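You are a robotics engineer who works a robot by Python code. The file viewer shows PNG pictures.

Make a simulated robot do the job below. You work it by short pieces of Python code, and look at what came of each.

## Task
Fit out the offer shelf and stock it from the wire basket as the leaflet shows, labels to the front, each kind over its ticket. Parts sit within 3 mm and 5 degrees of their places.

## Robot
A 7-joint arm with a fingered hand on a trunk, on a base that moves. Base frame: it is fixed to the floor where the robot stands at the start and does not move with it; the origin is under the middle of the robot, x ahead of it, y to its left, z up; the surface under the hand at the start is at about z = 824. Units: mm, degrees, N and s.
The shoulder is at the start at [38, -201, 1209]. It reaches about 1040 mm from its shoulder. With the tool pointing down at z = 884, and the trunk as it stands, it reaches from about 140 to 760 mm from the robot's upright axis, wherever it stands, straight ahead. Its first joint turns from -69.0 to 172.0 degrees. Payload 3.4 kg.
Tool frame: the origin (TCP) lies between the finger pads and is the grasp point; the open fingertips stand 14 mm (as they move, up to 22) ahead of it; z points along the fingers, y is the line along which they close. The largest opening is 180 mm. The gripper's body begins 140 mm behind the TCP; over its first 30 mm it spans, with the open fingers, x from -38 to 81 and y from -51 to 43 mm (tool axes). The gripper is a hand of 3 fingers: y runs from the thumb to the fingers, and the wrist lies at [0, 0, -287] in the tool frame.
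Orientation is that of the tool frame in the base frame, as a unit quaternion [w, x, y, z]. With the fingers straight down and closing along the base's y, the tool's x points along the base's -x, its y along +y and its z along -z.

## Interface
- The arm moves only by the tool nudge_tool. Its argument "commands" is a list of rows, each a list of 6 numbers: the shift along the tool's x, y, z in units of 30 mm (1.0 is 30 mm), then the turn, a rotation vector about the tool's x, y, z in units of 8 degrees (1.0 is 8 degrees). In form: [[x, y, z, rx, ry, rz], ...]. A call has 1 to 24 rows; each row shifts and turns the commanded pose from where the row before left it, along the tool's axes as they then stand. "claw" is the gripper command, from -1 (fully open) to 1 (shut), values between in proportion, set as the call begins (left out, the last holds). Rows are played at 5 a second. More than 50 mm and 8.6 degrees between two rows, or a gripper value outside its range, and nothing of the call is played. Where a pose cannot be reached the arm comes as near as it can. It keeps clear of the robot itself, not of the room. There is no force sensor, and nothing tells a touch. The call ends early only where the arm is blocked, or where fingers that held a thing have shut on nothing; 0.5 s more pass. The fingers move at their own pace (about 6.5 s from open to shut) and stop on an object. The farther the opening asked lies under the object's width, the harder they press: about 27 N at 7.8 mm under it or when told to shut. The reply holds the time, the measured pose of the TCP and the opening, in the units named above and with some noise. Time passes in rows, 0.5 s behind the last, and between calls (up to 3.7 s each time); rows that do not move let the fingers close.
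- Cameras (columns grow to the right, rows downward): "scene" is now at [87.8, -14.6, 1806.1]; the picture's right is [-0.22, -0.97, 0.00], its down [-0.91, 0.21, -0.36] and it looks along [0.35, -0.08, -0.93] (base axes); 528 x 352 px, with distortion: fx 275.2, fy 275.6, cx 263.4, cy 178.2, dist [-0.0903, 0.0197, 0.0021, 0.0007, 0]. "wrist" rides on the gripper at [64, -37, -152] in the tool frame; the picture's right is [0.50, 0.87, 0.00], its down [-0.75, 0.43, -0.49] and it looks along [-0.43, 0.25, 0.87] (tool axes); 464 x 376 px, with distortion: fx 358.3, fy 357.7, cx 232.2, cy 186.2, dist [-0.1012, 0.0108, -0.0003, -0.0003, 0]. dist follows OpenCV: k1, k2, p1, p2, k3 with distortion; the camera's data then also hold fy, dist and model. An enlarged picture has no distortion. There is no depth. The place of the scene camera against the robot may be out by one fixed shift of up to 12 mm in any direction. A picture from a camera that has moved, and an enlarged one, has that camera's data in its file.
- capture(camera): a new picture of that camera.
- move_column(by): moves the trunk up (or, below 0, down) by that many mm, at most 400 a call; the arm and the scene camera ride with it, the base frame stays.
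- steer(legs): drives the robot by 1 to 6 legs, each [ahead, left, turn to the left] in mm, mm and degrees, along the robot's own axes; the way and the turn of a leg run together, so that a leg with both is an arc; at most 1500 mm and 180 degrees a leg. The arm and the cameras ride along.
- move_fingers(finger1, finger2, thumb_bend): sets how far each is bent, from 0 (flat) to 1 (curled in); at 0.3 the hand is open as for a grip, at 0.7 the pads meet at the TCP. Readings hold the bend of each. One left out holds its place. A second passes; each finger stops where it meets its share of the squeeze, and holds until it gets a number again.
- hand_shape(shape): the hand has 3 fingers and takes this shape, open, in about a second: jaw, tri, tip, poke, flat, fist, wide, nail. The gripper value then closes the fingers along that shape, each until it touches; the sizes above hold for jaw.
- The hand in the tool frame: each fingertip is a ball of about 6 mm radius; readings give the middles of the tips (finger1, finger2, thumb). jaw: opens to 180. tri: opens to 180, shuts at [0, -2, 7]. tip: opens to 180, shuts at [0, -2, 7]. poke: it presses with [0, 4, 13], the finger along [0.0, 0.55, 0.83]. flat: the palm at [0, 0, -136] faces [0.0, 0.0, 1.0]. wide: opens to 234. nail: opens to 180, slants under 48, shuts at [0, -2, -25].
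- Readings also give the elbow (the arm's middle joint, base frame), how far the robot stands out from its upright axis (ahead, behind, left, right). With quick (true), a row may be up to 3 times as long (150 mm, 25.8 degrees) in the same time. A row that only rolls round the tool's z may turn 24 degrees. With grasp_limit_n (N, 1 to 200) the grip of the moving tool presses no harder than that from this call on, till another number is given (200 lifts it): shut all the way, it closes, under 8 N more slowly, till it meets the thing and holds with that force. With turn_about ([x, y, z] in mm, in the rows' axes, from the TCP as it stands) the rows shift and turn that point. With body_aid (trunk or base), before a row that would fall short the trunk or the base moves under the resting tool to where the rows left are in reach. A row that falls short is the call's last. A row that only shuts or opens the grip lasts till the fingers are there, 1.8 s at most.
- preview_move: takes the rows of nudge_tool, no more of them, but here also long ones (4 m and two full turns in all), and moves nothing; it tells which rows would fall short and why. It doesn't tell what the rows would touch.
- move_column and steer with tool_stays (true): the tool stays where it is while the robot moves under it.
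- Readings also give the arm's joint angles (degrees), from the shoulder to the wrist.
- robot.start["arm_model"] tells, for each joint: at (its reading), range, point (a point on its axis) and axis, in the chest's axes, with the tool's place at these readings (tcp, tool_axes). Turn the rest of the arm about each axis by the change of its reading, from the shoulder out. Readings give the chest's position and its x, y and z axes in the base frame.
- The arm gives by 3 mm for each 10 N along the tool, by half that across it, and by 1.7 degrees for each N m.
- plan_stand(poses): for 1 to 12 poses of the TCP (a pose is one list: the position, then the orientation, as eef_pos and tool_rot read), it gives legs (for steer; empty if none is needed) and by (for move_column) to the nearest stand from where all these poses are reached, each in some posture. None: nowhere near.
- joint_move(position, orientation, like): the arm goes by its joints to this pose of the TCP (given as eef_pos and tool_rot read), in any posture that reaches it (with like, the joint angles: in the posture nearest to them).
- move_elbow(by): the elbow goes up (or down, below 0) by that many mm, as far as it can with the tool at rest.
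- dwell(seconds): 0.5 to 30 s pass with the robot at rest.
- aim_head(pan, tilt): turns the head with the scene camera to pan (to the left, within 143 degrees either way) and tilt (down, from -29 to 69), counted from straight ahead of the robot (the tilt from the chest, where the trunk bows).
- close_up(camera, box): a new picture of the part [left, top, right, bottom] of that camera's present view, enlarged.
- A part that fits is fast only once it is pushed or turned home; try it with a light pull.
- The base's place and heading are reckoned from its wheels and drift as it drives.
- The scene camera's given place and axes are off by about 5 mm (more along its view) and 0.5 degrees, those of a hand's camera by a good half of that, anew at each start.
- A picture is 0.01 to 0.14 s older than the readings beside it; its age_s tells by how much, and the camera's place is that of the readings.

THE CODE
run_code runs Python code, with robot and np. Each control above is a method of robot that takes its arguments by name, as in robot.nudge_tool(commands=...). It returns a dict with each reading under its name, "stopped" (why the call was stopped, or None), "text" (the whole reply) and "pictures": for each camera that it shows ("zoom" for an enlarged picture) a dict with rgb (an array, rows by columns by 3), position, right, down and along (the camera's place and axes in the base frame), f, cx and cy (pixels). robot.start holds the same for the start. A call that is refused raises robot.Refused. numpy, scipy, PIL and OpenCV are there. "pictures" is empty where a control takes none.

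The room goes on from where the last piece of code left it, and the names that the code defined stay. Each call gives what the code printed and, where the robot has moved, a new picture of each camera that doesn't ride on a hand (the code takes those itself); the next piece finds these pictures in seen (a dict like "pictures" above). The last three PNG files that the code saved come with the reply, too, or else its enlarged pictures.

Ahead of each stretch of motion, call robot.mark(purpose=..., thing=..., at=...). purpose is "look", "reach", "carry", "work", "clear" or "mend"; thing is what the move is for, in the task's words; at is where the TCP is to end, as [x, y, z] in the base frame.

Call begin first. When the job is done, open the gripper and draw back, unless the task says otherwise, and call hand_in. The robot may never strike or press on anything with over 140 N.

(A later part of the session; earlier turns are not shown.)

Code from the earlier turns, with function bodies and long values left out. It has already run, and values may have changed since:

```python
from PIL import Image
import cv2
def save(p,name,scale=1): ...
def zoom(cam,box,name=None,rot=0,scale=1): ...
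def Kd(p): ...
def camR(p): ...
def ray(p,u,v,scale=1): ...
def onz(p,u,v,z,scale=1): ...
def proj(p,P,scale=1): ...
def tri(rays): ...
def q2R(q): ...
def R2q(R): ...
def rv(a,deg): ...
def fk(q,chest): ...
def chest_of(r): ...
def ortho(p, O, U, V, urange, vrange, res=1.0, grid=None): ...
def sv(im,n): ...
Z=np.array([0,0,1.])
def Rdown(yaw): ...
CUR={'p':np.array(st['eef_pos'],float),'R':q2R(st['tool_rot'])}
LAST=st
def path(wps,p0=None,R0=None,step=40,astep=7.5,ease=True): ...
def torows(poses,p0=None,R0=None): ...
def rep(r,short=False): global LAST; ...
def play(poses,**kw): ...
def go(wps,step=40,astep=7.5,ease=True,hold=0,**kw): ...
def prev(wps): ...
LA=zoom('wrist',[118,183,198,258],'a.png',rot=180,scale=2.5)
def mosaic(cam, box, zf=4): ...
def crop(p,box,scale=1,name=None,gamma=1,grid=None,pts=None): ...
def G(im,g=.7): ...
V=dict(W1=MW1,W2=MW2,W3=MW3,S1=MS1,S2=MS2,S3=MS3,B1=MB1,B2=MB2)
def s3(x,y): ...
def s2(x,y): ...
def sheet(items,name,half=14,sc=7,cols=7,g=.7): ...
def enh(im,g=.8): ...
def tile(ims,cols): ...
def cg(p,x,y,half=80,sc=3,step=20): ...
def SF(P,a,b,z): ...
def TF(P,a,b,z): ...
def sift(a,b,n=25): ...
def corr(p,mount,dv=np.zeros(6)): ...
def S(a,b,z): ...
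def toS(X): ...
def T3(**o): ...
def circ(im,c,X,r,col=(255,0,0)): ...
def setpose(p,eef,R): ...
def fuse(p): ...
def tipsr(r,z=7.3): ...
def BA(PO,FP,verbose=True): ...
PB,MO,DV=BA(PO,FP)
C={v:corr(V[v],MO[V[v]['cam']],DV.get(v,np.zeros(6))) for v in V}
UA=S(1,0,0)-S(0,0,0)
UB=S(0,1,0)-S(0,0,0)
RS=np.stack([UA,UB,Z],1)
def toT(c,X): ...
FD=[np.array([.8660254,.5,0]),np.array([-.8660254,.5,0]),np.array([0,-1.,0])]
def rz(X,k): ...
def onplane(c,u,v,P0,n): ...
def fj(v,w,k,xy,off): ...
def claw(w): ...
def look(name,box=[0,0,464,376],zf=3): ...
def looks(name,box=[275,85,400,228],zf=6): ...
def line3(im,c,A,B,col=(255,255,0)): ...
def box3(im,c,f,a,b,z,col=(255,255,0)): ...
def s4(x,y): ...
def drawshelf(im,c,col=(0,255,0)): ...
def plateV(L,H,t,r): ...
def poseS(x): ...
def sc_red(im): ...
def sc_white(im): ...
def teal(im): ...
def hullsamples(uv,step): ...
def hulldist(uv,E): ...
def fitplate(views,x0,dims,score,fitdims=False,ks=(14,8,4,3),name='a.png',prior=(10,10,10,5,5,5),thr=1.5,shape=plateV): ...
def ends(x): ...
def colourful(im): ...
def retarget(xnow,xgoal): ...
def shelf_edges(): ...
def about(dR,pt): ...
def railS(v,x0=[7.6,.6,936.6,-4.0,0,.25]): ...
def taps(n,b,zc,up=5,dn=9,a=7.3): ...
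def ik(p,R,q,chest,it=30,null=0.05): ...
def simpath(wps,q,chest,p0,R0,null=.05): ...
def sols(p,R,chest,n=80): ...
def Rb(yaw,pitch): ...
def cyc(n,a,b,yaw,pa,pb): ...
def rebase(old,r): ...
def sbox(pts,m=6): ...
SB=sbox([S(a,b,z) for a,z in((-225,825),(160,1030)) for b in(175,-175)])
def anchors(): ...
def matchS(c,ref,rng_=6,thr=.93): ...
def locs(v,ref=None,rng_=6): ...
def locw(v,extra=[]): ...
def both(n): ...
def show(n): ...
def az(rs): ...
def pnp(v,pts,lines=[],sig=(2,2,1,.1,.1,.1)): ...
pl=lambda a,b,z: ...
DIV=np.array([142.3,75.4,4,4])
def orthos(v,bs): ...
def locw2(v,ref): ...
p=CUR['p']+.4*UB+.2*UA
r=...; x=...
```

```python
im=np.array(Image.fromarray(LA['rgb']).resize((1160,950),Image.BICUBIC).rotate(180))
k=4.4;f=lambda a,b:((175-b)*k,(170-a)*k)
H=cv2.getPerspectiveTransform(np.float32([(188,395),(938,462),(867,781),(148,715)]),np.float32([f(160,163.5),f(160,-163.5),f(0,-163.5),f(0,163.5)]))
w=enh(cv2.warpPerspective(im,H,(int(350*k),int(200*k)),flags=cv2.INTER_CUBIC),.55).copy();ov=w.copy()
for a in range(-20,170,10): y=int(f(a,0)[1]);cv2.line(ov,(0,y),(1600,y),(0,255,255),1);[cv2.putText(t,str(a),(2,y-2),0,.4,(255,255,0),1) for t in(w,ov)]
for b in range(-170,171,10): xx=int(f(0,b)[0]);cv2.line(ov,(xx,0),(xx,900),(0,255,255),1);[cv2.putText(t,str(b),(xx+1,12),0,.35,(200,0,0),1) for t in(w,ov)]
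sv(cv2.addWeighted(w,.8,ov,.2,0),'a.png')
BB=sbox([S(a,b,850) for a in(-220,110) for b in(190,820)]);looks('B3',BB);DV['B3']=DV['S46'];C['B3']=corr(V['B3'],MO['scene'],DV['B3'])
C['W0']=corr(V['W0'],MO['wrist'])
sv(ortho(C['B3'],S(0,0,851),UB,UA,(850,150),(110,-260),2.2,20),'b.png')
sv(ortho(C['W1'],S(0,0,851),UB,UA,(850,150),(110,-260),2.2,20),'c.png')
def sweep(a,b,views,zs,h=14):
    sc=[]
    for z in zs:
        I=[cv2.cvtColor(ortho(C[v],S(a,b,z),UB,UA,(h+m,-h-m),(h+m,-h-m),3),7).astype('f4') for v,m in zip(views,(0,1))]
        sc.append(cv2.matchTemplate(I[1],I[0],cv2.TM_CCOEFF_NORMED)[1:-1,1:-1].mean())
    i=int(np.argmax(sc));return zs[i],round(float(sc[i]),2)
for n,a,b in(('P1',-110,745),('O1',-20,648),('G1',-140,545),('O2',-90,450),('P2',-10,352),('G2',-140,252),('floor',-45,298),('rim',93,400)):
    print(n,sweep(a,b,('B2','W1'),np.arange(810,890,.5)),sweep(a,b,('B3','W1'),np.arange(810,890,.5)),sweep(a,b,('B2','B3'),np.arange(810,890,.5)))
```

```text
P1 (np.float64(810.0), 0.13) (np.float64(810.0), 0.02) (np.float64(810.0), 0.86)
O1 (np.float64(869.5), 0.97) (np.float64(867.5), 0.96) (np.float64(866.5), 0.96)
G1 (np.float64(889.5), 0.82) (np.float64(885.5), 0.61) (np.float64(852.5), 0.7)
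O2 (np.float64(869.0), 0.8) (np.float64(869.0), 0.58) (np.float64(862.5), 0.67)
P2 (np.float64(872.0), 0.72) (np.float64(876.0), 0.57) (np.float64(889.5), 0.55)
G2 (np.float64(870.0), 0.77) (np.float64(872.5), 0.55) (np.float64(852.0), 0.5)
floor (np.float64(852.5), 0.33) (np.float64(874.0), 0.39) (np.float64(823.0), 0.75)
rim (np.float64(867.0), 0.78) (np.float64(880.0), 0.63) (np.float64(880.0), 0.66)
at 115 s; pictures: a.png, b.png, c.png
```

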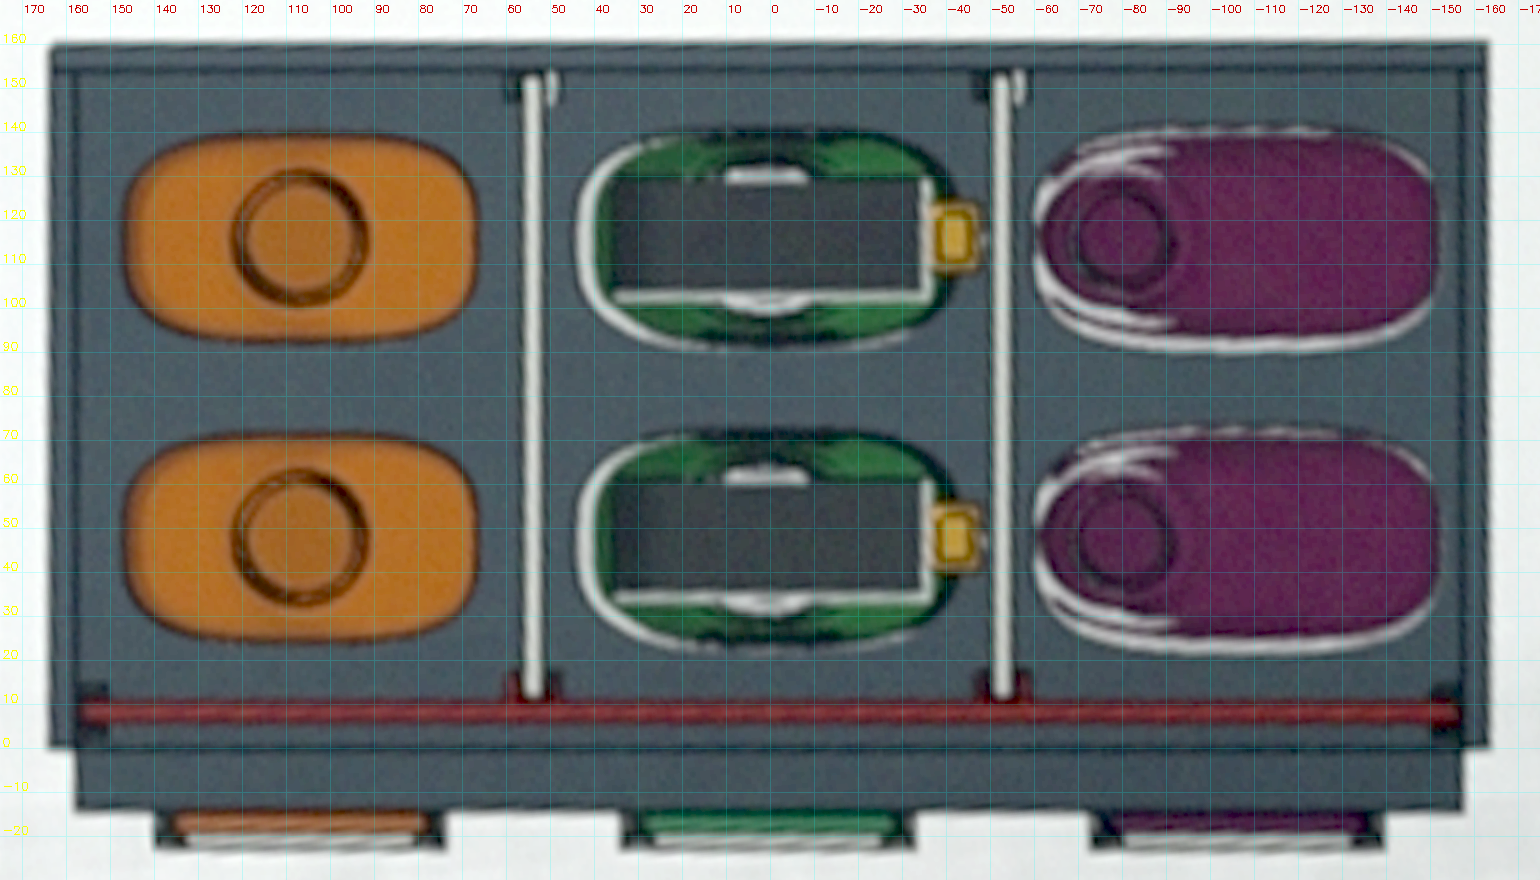

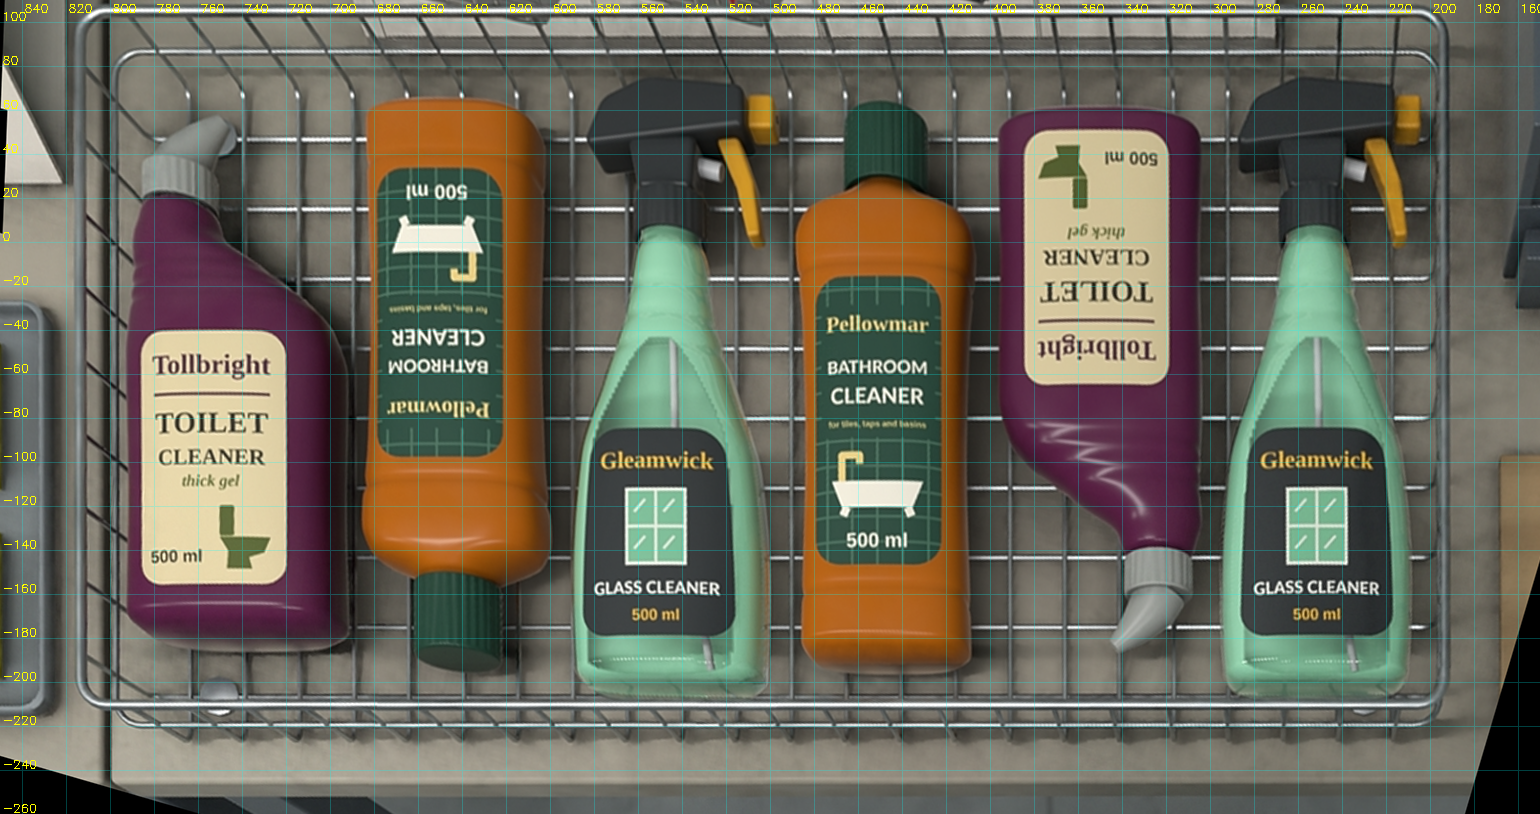

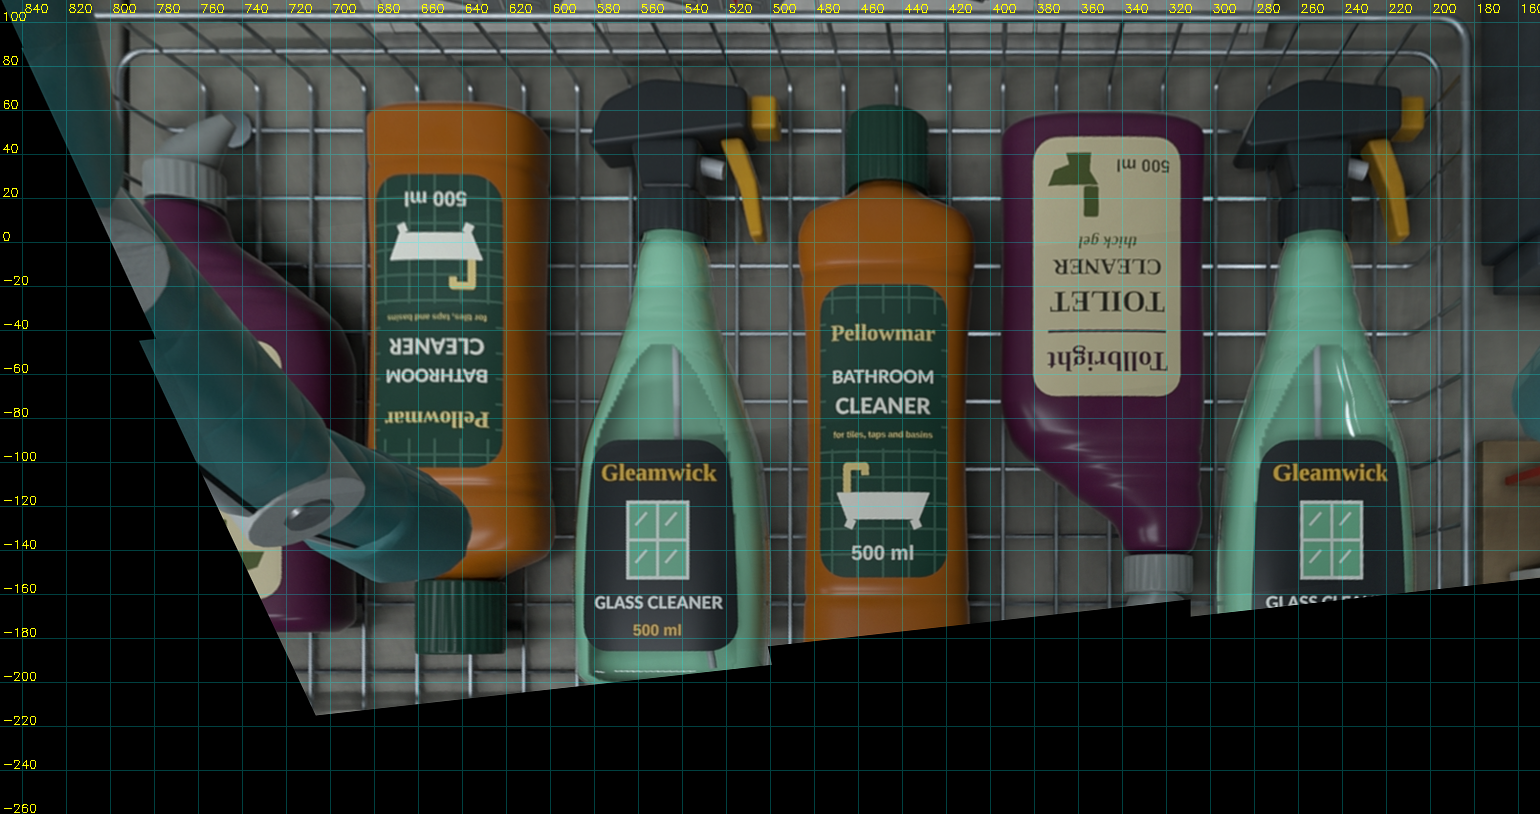

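```python
sv(enh(ortho(C['B2'],S(0,0,847),UB,UA,(505,180),(85,-220),4.4,10),.8),'a.png')
sv(np.hstack([enh(ortho(C[v],S(0,0,847),UB,UA,(830,670),(85,-220),3.2,10),.8) for v in('B2','W0','B3')]),'b.png')
print(toS(C['W0']['position']),toS(C['B2']['position']))
print('thumb r60 ring',fj('W3','W3',2,(235,395),0),'r96',fj('W2','W2',2,(45,310),0),' mid',fj('S3','W3',2,s3(744,943),0),fj('S2','W2',2,s2(722,315),0))
print(LAST['bend'])
```

```text
[-161.1   548.55 1380.68] [-435.08  269.03 1804.28]
thumb r60 ring [ 66.65   0.   -27.37] r96 [ 87.82  -0.   -28.94]  mid [ 79.1  -0.  -85. ] [ 80.17   0.   -84.07]
[0.71, 0.7, 0.69]
at 115 s; pictures: a.png, b.png
```

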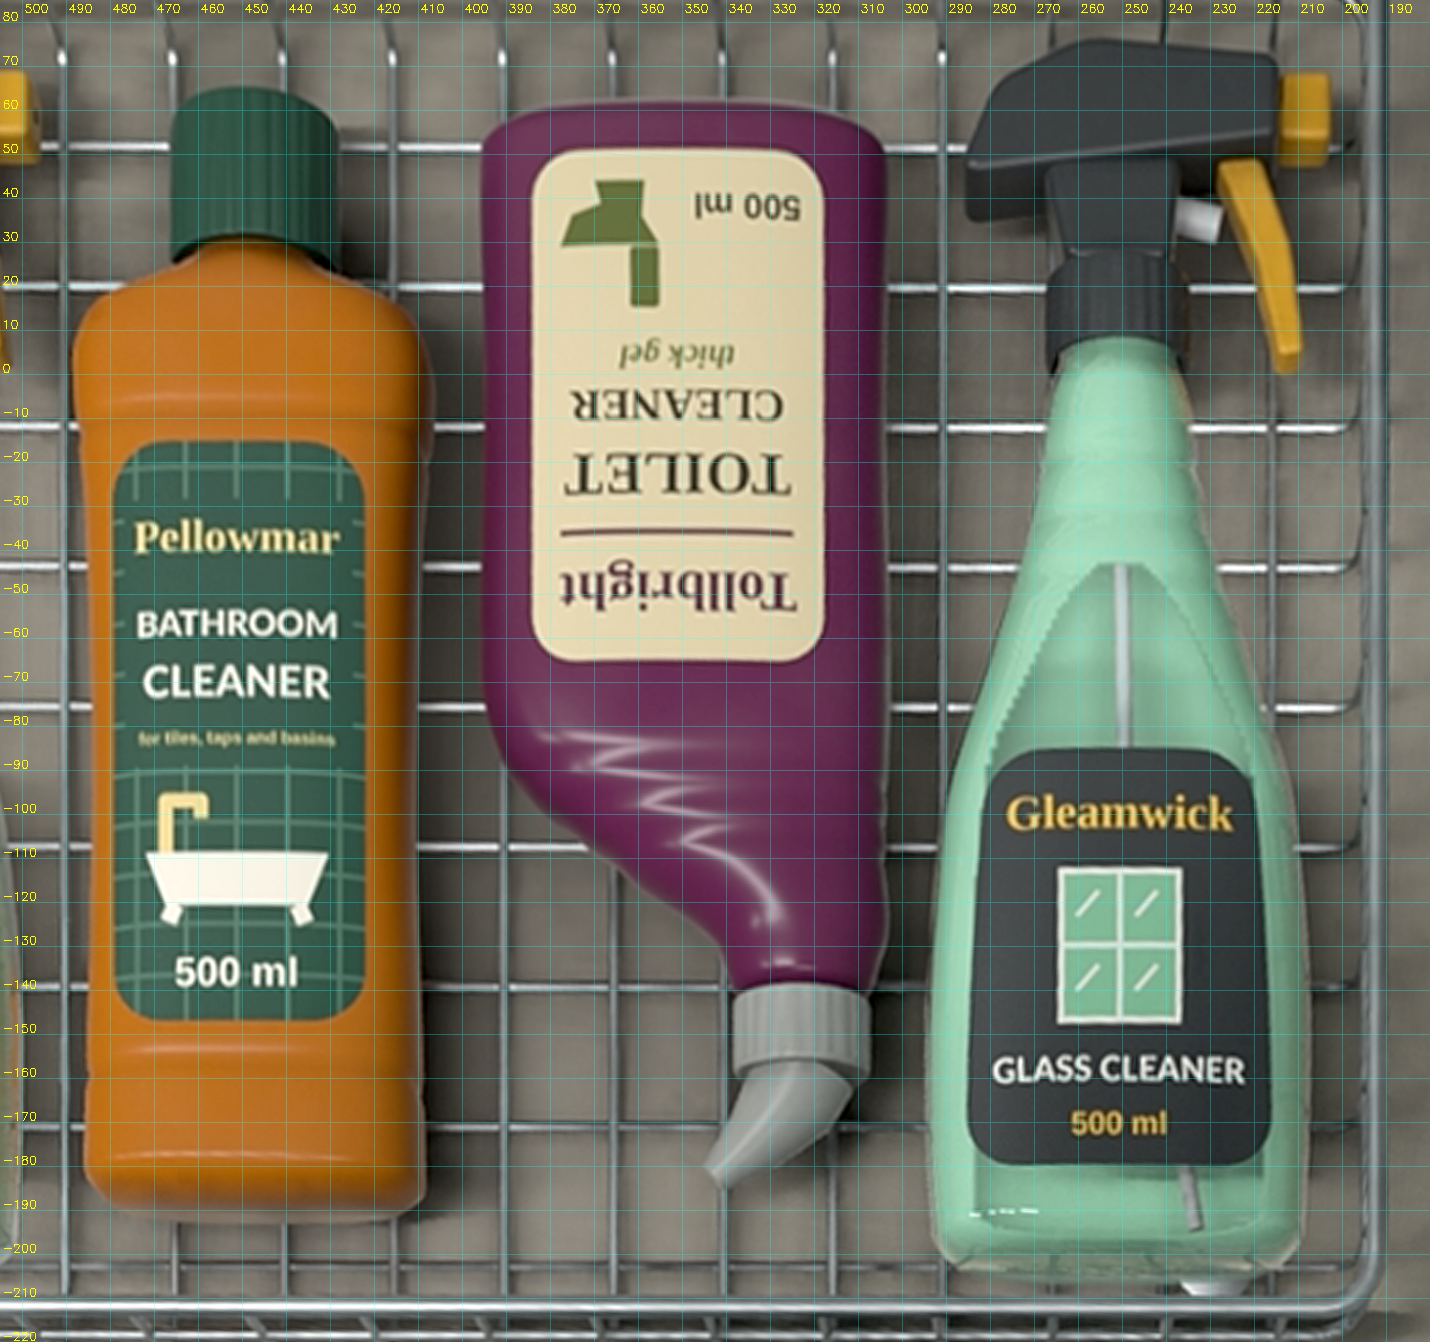

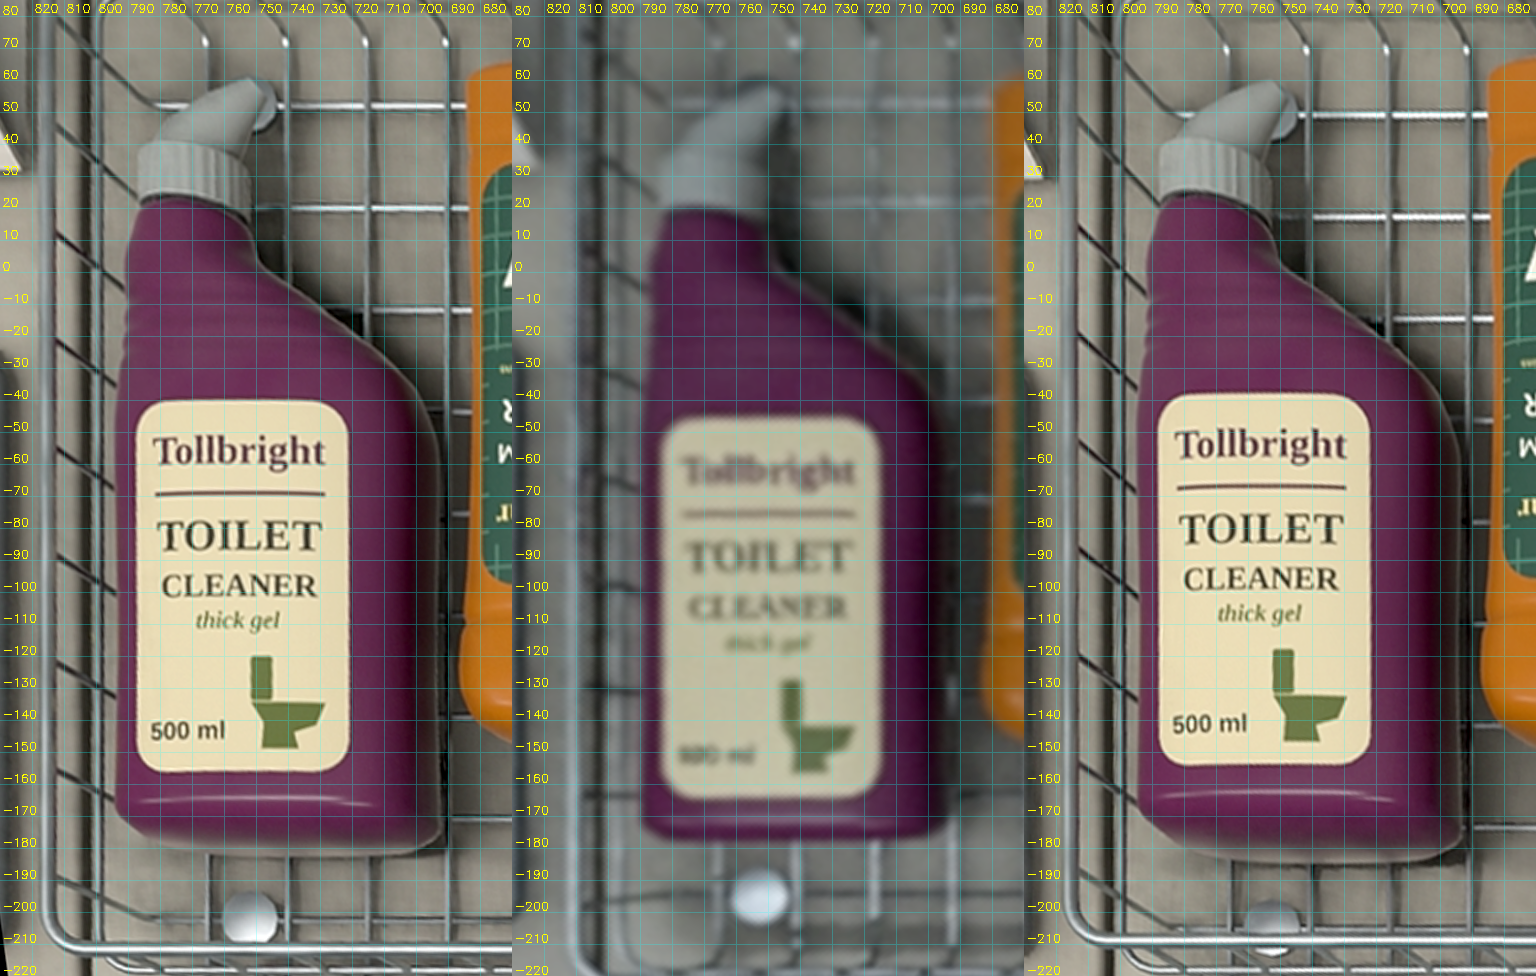

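```python
from scipy.spatial import cKDTree
DECK=878.0
# profile rows: h, left, right, half thickness   (bottle frame: x back, y left, z up; label at -x)
PROF=dict(
O=np.array([(h,w,-w,t) for h,w,t in[(0,34,19),(4,38.2,23),(22,38.2,23),(30,37.8,23),(60,36.8,22.3),(90,36,22),(120,36.6,22.2),(150,38,23),(170,39.3,23.6),(182,40,24),(190,39.5,23.8),(197,37,23),(202,33,21),(208,22,17),(209,19,19),(245,18.5,18.5)]]),
G=np.array([(h,w,-w,t) for h,w,t in[(0,37,20),(4,42,24),(25,43.6,25),(50,43.9,25),(80,43.3,24.8),(95,42,24.4),(105,40,23.8),(115,37,23),(125,33,22),(140,27.5,20),(155,21.7,18),(170,18,16),(180,17,15.5),(192,16,15),(200,14,14),(201,16,16),(222,16,16)]]+[(232,15,-16,11),(240,35,-45,13),(262,30,-47,13),(268,8,-30,13)]),
P=np.array([(0,40,-40,20),(4,45.5,-45.5,24.5),(60,45.5,-45.5,24.7),(125,46,-46,25),(138,45.7,-43,24.5),(153,45.5,-31,23),(167,45.3,-11,20),(181,45,6,17),(193,42,11,15),(196,42,11,15.5),(213,42,11,15.5),(225,30,8,9),(237,10,4,3)],float))
EXPN=dict(O=3.0,G=2.6,P=2.7)
def cloud(k,dh=2,n=120,hr=None):
    P=PROF[k];hs=np.arange(0,P[-1,0]+.1,dh) if hr is None else np.arange(hr[0],hr[1]+.1,dh);t=np.linspace(0,2*np.pi,n,endpoint=False);out=[]
    for h in hs:
        l,r,w=[np.interp(h,P[:,0],P[:,i]) for i in(1,2,3)];e=2/np.interp((l-r)/2,[19,30],[2,EXPN[k]])
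        out.append(np.c_[w*np.sign(np.sin(t))*np.abs(np.sin(t))**e,(l+r)/2+(l-r)/2*np.sign(np.cos(t))*np.abs(np.cos(t))**e,np.full(n,h)])
    return np.vstack(out)
CL={k:cloud(k) for k in PROF};KD={k:cKDTree(CL[k]) for k in PROF}
def sdfB(k,X):
    P=PROF[k];d=KD[k].query(X)[0];l,r,w=[np.interp(X[:,2],P[:,0],P[:,i]) for i in(1,2,3)];e=np.interp((l-r)/2,[19,30],[2,EXPN[k]])
    ins=(np.abs(X[:,0]/w)**e+np.abs((X[:,1]-(l+r)/2)/((l-r)/2))**e<1)&(X[:,2]>0)&(X[:,2]<P[-1,0]);return np.where(ins,-d,d)
FT=np.array([(5,33,-24,52,-70),(20,45.6,-27,58.4,-75),(40,61,-31,67,-80),(60,74,-33,73,-83),(96,91,-35,77,-83)]);TT=np.array([(5,26,-24,53,-72),(20,37.5,-26,61,-76),(40,53,-27,72,-81),(60,67,-28,79,-85),(96,88,-29,81,-85)])
def finger(k,r):
    T=TT if k==2 else FT;d1,z1,d2,z2=[np.interp(r,T[:,0],T[:,i]) for i in range(1,5)];A=np.array([r,7.3]);B=np.array([d1,z1]);Cc=np.array([d2,z2]);D=np.array([32,-145])
    pts=[(A,6)]+[(A+(B-A)*t,q) for t,q in((.15,7.2),(.35,7.5),(.55,7.2),(.78,7))]+[(B,8.5)]+[(B+(Cc-B)*t,8) for t in(.2,.4,.6,.8)]+[(Cc,11)]+[(Cc+(D-Cc)*t,9.5) for t in(.25,.5,.75,1)]
    return np.array([FD[k]*p[0]+Z*p[1] for p,_ in pts]),np.array([q for _,q in pts])
def hand(rs):
    F=[finger(k,r) for k,r in enumerate(rs)]+[(np.array([[66,-35,-165],[0,0,-165],[0,0,-230],[0,0,-287.]]),np.array([20,50,50,60.]))]
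    return np.vstack([f[0] for f in F]),np.concatenate([f[1] for f in F]),np.concatenate([[i*100+j for j in range(len(f[1]))] for i,f in enumerate(F)])
BOX=dict(wallL=((0,160),(157.4,163.4),(800,939)),wallR=((0,160),(-163.4,-157.4),(800,939)),back=((154,160),(-163,163),(800,1009)),rail=((6,10),(-157,157),(800,927)),divL=((11,153),(51.2,55.2),(800,953.3)),divR=((11,153),(-55.2,-51.2),(800,953.3)),deck=((0,160),(-163,163),(800,878)),ledge=((-14,0),(-157,157),(800,863)),
 rimL=((-215,95),(797,803),(800,874)),rimR=((-215,95),(192,197),(800,874)),rimF=((-219,-214),(192,803),(800,874)),rimB=((87,93),(192,803),(800,874)))
def sdfBox(b,X):
    b=np.array(b,float);q=np.abs(X-b.mean(1))-(b[:,1]-b[:,0])/2;return np.linalg.norm(np.maximum(q,0),axis=1)+np.minimum(q.max(1),0)
RAW=np.array([[0,0,1],[0,1,0],[-1,0,0.]]);RTW=rv(Z,180)@RAW   # lying: top away / top toward (shelf axes)
BOT=dict(P1=('P',np.array([-173,742.5,847]),RAW),O1=('O',np.array([58,643,846]),RTW),G1=('G',np.array([-201,546,847]),RAW),O2=('O',np.array([-185.5,447.5,846]),RAW),P2=('P',np.array([53,349.2,847]),RTW),G2=('G',np.array([-201,250.9,847]),RAW))
LANE=dict(O=106.3,G=0.,P=-106.3)
def placed(k,row): return (k,np.array([116. if row=='r' else 48.,LANE[k],DECK]),np.eye(3))
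def clear(p,R,rs,bots,lim=12):
    X,rad,ids=hand(rs);X=X@R.T+p;out=[]
    for n,b in BOX.items():
        d=sdfBox(b,X)-rad;out.append((round(float(d.min()),1),n,int(ids[d.argmin()])))
    for n,(k,bp,bR) in bots.items():
        d=sdfB(k,(X-bp)@bR)-rad;out.append((round(float(d.min()),1),n,int(ids[d.argmin()])))
    return sorted(o for o in out if o[0]<lim)
R0G=np.array([[0,0,1],[0,1,0],[-1,0,0.]])
def grasp(k,hc,y0,tilt=0,roll=0):
    R=rv([1,0,0],roll)@rv([0,1,0],tilt)@R0G;p=np.array([0,y0,hc])-R@[0,0,7.3];rs=[];tips=[]
    for i in range(3):
        rr=np.arange(110,4,-.25);X=(FD[i]*rr[:,None]+Z*7.3)@R.T+p;j=np.argmax(sdfB(k,X)<6);rs.append(rr[j]);tips.append(X[j])
    return p,R,np.array(rs),np.array(tips)
def report(k,*a,pre=(5,5,4),pick=[],others='OGP'):
    p,R,rs,tips=grasp(k,*a);print(k,a,'r',rs,'tips',tips.round(0).tolist())
    for row in 'rf':
        _,bp,_=placed(k,row);bots={o+row:placed(o,row) for o in others if o!=k}
        if row=='f': bots.update({o+'r':placed(o,'r') for o in 'OGP'})
        print('   ',row,'held',clear(p+bp,R,rs-2,bots),'open',clear(p+bp,R,rs+pre,bots))
    for n,oth in pick:
        _,bp,bR=BOT[n];print('    pick',n,clear(bR@p+bp,bR@R,rs+pre,{o:BOT[o] for o in oth}))
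report('O',138,14.5,pick=[('O2',['P2']),('O1',['P1'])])
report('O',132,20,pick=[('O2',['P2']),('O1',['P1'])])
report('P',132,36,8,pick=[('P2',['G2']),('P1',[])])
report('P',138,34,6,7,pick=[('P2',['G2']),('P1',[])])
report('P',142,30,6,10,pick=[('P2',['G2']),('P1',[])])
report('G',150,12,0,0,pick=[('G1',['O1','O2']),('G2',['P2'])])
report('G',143,10,0,12,pick=[('G1',['O1','O2']),('G2',['P2'])])
report('G',160,10,0,-8,pick=[('G1',['O1','O2']),('G2',['P2'])])
```

```text
O (138, 14.5) r [54.75 61.5  57.75] tips [[0.0, 42.0, 91.0], [0.0, 45.0, 191.0], [0.0, -43.0, 138.0]]
    r held [(4.7, 'wallL', 10)] open [(2.8, 'wallL', 10)]
    f held [(8.6, 'wallL', 5)] open [(4.6, 'wallL', 5)]
    pick O2 [(-2.7, 'P2', 202)]
    pick O1 [(-1.5, 'P1', 202)]
O (132, 20) r [44.   51.25 63.  ] tips [[0.0, 42.0, 94.0], [0.0, 46.0, 176.0], [0.0, -43.0, 132.0]]
    r held [(1.5, 'wallL', 10)] open [(-0.4, 'wallL', 10)]
    f held [(8.1, 'wallL', 6)] open [(4.6, 'wallL', 5)]
    pick O2 [(-2.1, 'P2', 201)]
    pick O1 [(-0.8, 'P1', 201)]
P (132, 36, 8) r [31.25 30.5  86.5 ] tips [[-4.0, 52.0, 105.0], [4.0, 51.0, 158.0], [0.0, -50.0, 132.0]]
    r held [(6.7, 'Gr', 2), (8.3, 'divR', 10)] open [(3.1, 'Gr', 1), (7.2, 'divR', 5)]
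    f held [(6.7, 'Gf', 2), (10.3, 'divR', 5)] open [(3.1, 'Gf', 1), (8.7, 'divR', 5)]
    pick P2 [(-9.2, 'G2', 102)]
    pick P1 [(-10.4, 'rimL', 102)]
P (138, 34, 6, 7) r [29.5  42.75 86.  ] tips [[-3.0, 52.0, 115.0], [4.0, 51.0, 177.0], [0.0, -51.0, 128.0]]
    r held [(7.4, 'Gr', 2)] open [(3.3, 'Gr', 2)]
    f held [(7.4, 'Gf', 2)] open [(3.3, 'Gf', 2)]
    pick P2 [(-6.2, 'G2', 102)]
    pick P1 [(-9.4, 'rimL', 1)]
P (142, 30, 6, 10) r [34.   52.5  82.75] tips [[-3.0, 52.0, 116.0], [5.0, 48.0, 191.0], [0.0, -51.0, 128.0]]
    r held [(8.2, 'Gr', 2)] open [(3.9, 'Gr', 2)]
    f held [(8.2, 'Gf', 2)] open [(3.9, 'Gf', 2)]
    pick P2 [(-3.5, 'G2', 102)]
    pick P1 [(-9.7, 'rimL', 1)]
G (150, 12, 0, 0) r [73.5  23.75 42.  ] tips [[0.0, 49.0, 86.0], [0.0, 24.0, 171.0], [0.0, -30.0, 150.0]]
    r held [(-2.6, 'divL', 5)] open [(-5.5, 'divL', 5), (11.5, 'Or', 1)]
    f held [(-1.4, 'divL', 5)] open [(-3.2, 'divL', 5), (11.5, 'Of', 1)]
    pick G1 [(-1.2, 'O1', 1)]
    pick G2 [(-4.9, 'P2', 1), (3.1, 'rimR', 205)]
G (143, 10, 0, 12) r [54.5  41.25 47.25] tips [[0.0, 46.0, 102.0], [0.0, 23.0, 182.0], [0.0, -36.0, 133.0]]
    r held [(4.3, 'divL', 10)] open [(3.0, 'divL', 10), (10.8, 'Pr', 202), (11.1, 'Or', 2)]
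    f held [(8.1, 'divL', 5)] open [(5.5, 'divL', 5), (10.8, 'Pf', 202), (11.1, 'Of', 2)]
    pick G1 [(-0.0, 'O1', 2)]
    pick G2 [(-5.1, 'P2', 1), (-0.6, 'rimR', 204)]
G (160, 10, 0, -8) r [105.75  21.5   35.5 ] tips [[0.0, 50.0, 62.0], [0.0, 23.0, 177.0], [0.0, -25.0, 165.0]]
    r held [(-4.1, 'divL', 1)] open [(-6.4, 'divL', 1), (11.9, 'Or', 0)]
    f held [(-4.1, 'divL', 1)] open [(-6.4, 'divL', 1), (11.9, 'Of', 0)]
    pick G1 [(2.8, 'O1', 1)]
    pick G2 [(-1.1, 'P2', 0), (5.4, 'rimR', 205)]
at 115 s; pictures: none, as the robot has not moved
```

```python
robot.mark(purpose='clear',thing='left divider',at=list(S(80,54,1075)))
r=play([(CUR['p'],CUR['R']),(CUR['p']+3*Z,CUR['R'])],claw=claw(26))
old=LAST;r=robot.move_column(by=130);print(r['text']);CUR['p']=CUR['p']+130*Z;rep(r)
assert r['eef_pos'][2]>1050
robot.mark(purpose='reach',thing='glass cleaner for the back row',at=list(S(-58,556,854)))
h=np.radians(r['robot x, y, heading'][2]);sh=toS(chest_of(r)[0]+chest_of(r)[1]@[16,-200,0]);print(sh)
d=(-590-sh[0])*UA+(335-sh[1])*UB;leg=[float(d@[np.cos(h),np.sin(h),0]),float(d@[-np.sin(h),np.cos(h),0]),0];print(leg)
old=LAST;r=robot.steer(legs=[leg]);print(r['text']);rebase(old,r)
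SB=sbox([S(a,b,z) for a,z in((-225,825),(160,1160),(0,1160)) for b in(175,-175)]);print(SB)
c=looks('S47',SB);q=crop(c,[0,0,*c['rgb'].shape[1::-1]],1.3,None,.7);im=q['rgb'].copy();drawshelf(im,q);sv(im,'a.png')
```

```text
t 116.9 pos [565.4, -317.1, 945.7] err [ 1.66 -1.06  0.44] aerr [-0.25 -0.12  0.12] w 28.7 stop None
   q [97.6, 31.5, -93.0, 74.2, 95.5, -89.7, -51.4] tips [[17.5, 9.5, 7.1], [-16.5, 8.1, 7.1], [0.2, -19.5, 7.1]] elbow [207.6, -416.5, 1235.2] chest [-64.9, 20.7, 1210.9]
time_s: 119.3
eef_pos: [565.3, -316.7, 1074.6]
tool_rot: [-0.007, 0.07, 0.997, 0.017]
width: 28.7
shape: jaw
bend: [0.64, 0.65, 0.64]
fingertips: [[17.5, 9.5, 7.1], [-16.5, 8.1, 7.1], [0.2, -19.5, 7.1]]
joint angles: [77.6, 25.0, -61.2, 68.1, 71.8, -106.2, -56.4]
elbow: [208.2, -379.5, 1275.7]
trunk travel left (down, up): [-448.0, 95.0]
robot x, y, heading: [-83.7, 28.4, -12.2]
stands out: [773.0, 287.0, 267.0, 429.0]
chest position: [-79.5, 24.6, 1340.1]
chest axes: [[0.9776, -0.2101, -0.0089], [0.2102, 0.9777, 0.0037], [0.0079, -0.0054, 1.0]]
head pan, tilt: [-12.9, 68.8]
t 119.3 pos [565.3, -316.7, 1074.6] err [ 1.56 -0.66 -0.66] aerr [-0.24 -0.01  0.12] w 28.7 stop None
   q [77.6, 25.0, -61.2, 68.1, 71.8, -106.2, -56.4] tips [[17.5, 9.5, 7.1], [-16.5, 8.1, 7.1], [0.2, -19.5, 7.1]] elbow [208.2, -379.5, 1275.7] chest [-79.5, 24.6, 1340.1]
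[-602.94   94.24 1339.22]
[-2.0339383955470596, 241.09845263382977, 0]
time_s: 121.7
eef_pos: [614.4, -79.3, 1076.1]
tool_rot: [-0.007, 0.07, 0.997, 0.016]
width: 28.7
shape: jaw
bend: [0.64, 0.65, 0.64]
fingertips: [[17.5, 9.5, 7.1], [-16.5, 8.1, 7.1], [0.2, -19.5, 7.1]]
joint angles: [77.6, 25.0, -61.2, 68.2, 71.8, -106.3, -56.2]
elbow: [263.0, -144.5, 1275.1]
trunk travel left (down, up): [-447.0, 95.0]
robot x, y, heading: [-39.3, 266.7, -12.1]
stands out: [772.0, 285.0, 258.0, 429.0]
chest position: [-31.6, 261.0, 1340.8]
chest axes: [[0.9778, -0.2095, -0.0088], [0.2095, 0.9778, 0.0034], [0.0079, -0.0051, 1.0]]
head pan, tilt: [-12.9, 68.8]
t 121.7 pos [614.4, -79.3, 1076.1] err [ 5.66 -2.69  0.84] aerr [-0.36  0.    0.02] w 28.7 stop None
   q [77.6, 25.0, -61.2, 68.2, 71.8, -106.3, -56.2] tips [[17.5, 9.5, 7.1], [-16.5, 8.1, 7.1], [0.2, -19.5, 7.1]] elbow [263.0, -144.5, 1275.1] chest [-31.6, 261.0, 1340.8]
[293, 33, 408, 186]
at 122 s; pictures: scene, a.png
```

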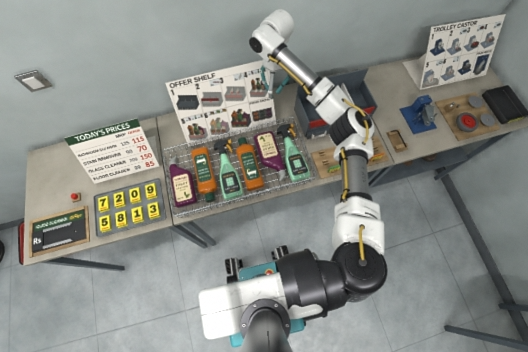

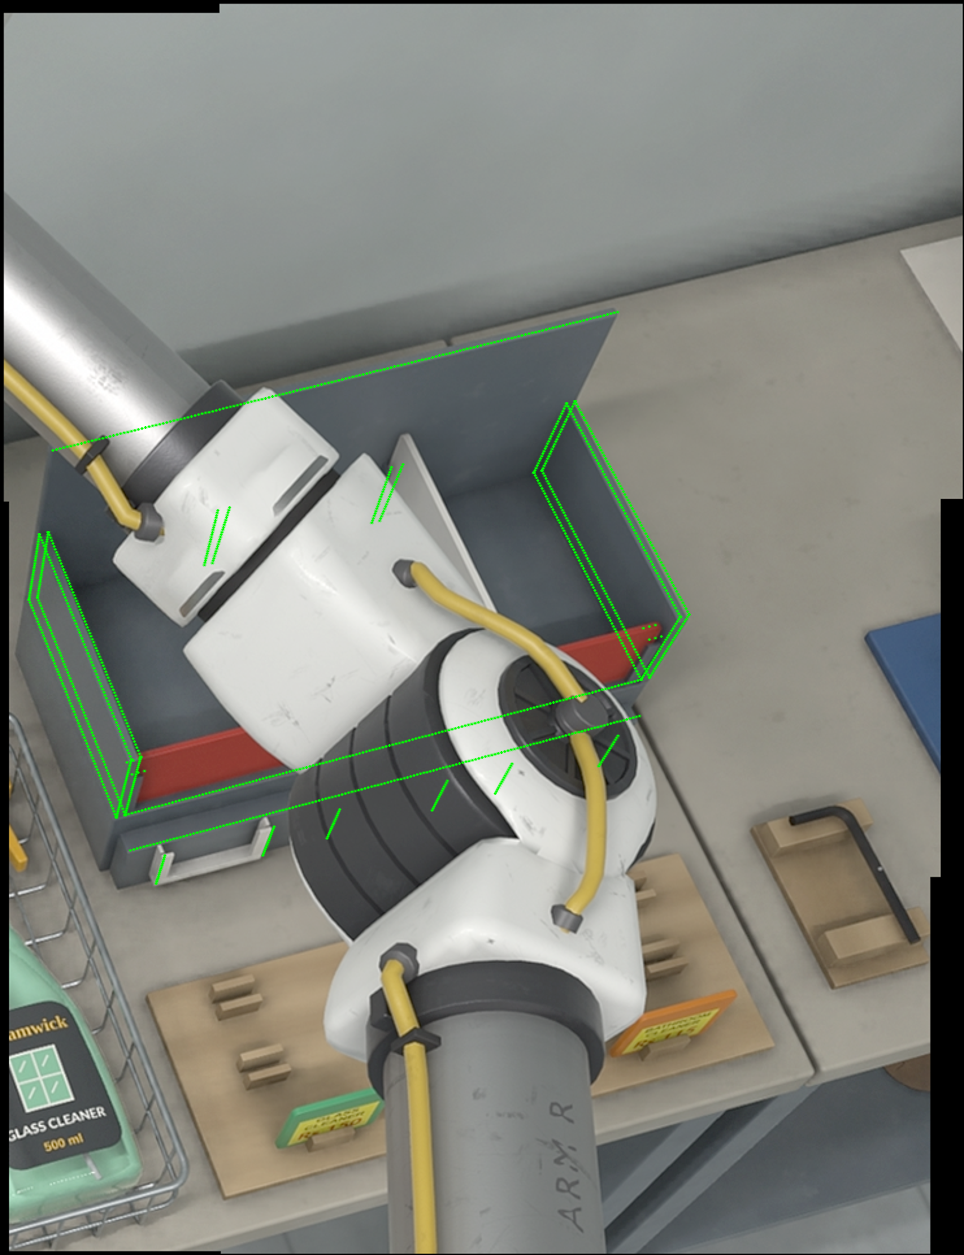

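```python
CUR['p']=np.array(LAST['eef_pos'])-[0,0,.5]
locs('S47');print(DV['S47'])
def bend(r): return float(.3+(96-r)/90*.4)
def fingers(rs):
    r=robot.move_fingers(finger1=bend(rs[0]),finger2=bend(rs[1]),thumb_bend=bend(rs[2]));rep(r,1);print('   bend',r['bend'],'r',tipr(),r['fingertips']);return r
def tipr(): return np.array([np.dot(LAST['fingertips'][k],FD[k]) for k in range(3)])
def toolpose(bp,bR,g): return S(*(bp+bR@g[0])),RS@bR@g[1]
GG=grasp('G',143,10,0,12)
pg,Rg=toolpose(*BOT['G1'][1:],GG);pp,Rp=toolpose(*placed('G','r')[1:],GG)
def sim(wps): simpath([(str(i),p,R) for i,(p,R) in enumerate(wps)],LAST['joint angles'],chest_of(LAST),CUR['p'],CUR['R'],0)
def pitchB(deg,yaw=0): return rv(Z,yaw)@rv([0,1,0],deg)   # 90 = lying top away, 0 = upright
wp=[(pg+70*Z,Rg),(pg,Rg),(pg+80*Z,Rg),(S(-50,400,1040),RS@pitchB(65)@GG[1]),(S(-10,200,1110),RS@pitchB(30)@GG[1]),(pp+100*Z-40*UA,Rp),(pp+90*Z,Rp),(pp,Rp),(pp-80*UA+30*Z,Rp)]
sim(wp);prev(wp)
```

```text
loc S47 5 shift px [-1.93  2.04] res 0.2617260696239754
[ 0.5  -1.7  -1.18 -0.11  0.04  0.19]
0          [  58.   13.  -70.   96.   59. -103.   -8.] err 0.0 worst 0.0 elbow [-266.  259. 1147.]
1          [ 54.  12. -74.  90.  55. -96. -11.] err 0.0 worst 0.0 elbow [-280.  264. 1122.]
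2          [  59.   13.  -70.   96.   60. -104.   -8.] err 0.0 worst 0.0 elbow [-264.  259. 1150.]
3          [  57.   40.  -64.  129.   46. -100.   -7.] err 0.0 worst 0.0 elbow [-335.   96. 1177.]
4          [ 34.  77. -56. 133.  10. -53.  -3.] err 0.0 worst 0.0 elbow [-534.  -37. 1254.]
5          [  10.   72.  -23.   86. -106.  -14.  100.] err 0.0 worst 0.0 elbow [-561.  -28. 1213.]
6          [  23.   67.  -32.   80. -117.  -11.  109.] err 0.0 worst 0.0 elbow [-524.  -18. 1198.]
7          [  25.   62.  -40.   70. -124.  -20.  114.] err 0.0 worst 0.0 elbow [-506.    1. 1166.]
8          [   3.   72.  -27.   85. -107.  -24.  102.] err 0.0 worst 0.0 elbow [-578.  -27. 1206.]
every row is in reach
fingertips at the last pose, as now bent (base frame): [[514.0, -340.0, 1038.0], [513.0, -348.0, 1070.0], [509.0, -373.0, 1049.0]]
at 122 s; pictures: scene
```

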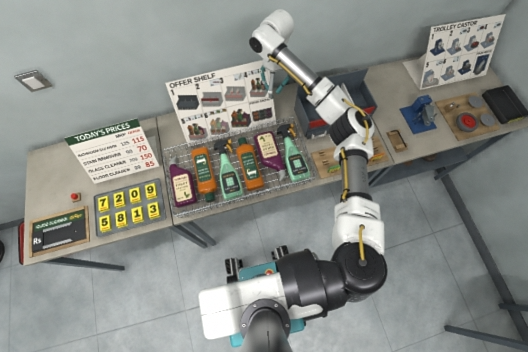

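```python
r=go([(pg+110*Z+8*UA-25*UB,Rg),(pg+60*Z,Rg)],step=32,claw=claw(90))
r=fingers([58,49,55])
c=look('W48');print(toS(c['eef']),toS(CUR['p']))
BB=sbox([S(a,b,850) for a in(-220,110) for b in(190,820)]);looks('S48',SB);locs('S48');looks('B48',BB);DV['B48']=DV['S48'];C['B48']=corr(V['B48'],MO['scene'],DV['S48'])
def rim(c,k,bp,bR,hs):
    out=[];n=180
    for h in hs:
        X=cloud(k,1,n,(h,h));W=S(0,0,0)+(X@bR.T+bp)@RS.T;u=proj(c,W);ax=proj(c,[W.mean(0),W.mean(0)+RS@bR[:,2]]);t=ax[1]-ax[0];t/=np.linalg.norm(t);N=np.array([t[1],-t[0]]);d=u@N
        out+=[(X[d.argmax()],u[d.argmax()],N),(X[d.argmin()],u[d.argmin()],-N)]
    return [np.array(o) for o in zip(*out)]
def drawb(im,c,k,bp,bR,col=(255,255,0)):
    U=np.vstack([rim(c,k,bp,bR,np.arange(2,PROF[k][-1,0],3))[1]]+[proj(c,S(0,0,0)+(cloud(k,1,60,(h,h))@bR.T+bp)@RS.T) for h in(2,dict(O=245,G=201,P=196)[k])])
    for u in U:
        if np.abs(u).max()<4000: cv2.circle(im,(int(u[0]*8),int(u[1]*8)),7,col,-1,cv2.LINE_AA,3)
im=G(c['rgb']).copy()
for n in BOT: drawb(im,c,*BOT[n])
sv(im,'a.png');q=crop(C['B48'],[0,0,*C['B48']['rgb'].shape[1::-1]],1.5);im=q['rgb'].copy()
for n in BOT: drawb(im,q,*BOT[n])
sv(im,'b.png')
```

```text
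t 124.8 pos [501.6, 199.9, 912.0] err [-0.62 -0.46 -2.3 ] aerr [-0.02 -0.11  0.02] w 89.7 stop None
   q [62.7, 15.2, -77.5, 96.4, 63.6, -97.2, -4.9] tips [[44.1, 25.3, 7.2], [-43.6, 25.8, 7.5], [0.0, -51.3, 6.9]] elbow [260.4, -77.3, 1174.1] chest [-31.8, 262.3, 1340.8]
t 125.7 pos [501.6, 199.5, 911.9] err [-0.62 -0.86 -2.4 ] aerr [ 0.09 -0.13  0.02] w 84.9 stop None
   bend [0.46, 0.5, 0.48] r [60.79 50.66 55.8 ] [[52.3, 31.0, 7.3], [-43.6, 25.8, 7.5], [-0.4, -55.8, 6.8]]
[-59.4  555.62 912.18] [-58.  556.  914.3]
loc S48 4 shift px [0.34 2.54] res 0.6442102430965804
at 126 s; pictures: scene, a.png, b.png
```

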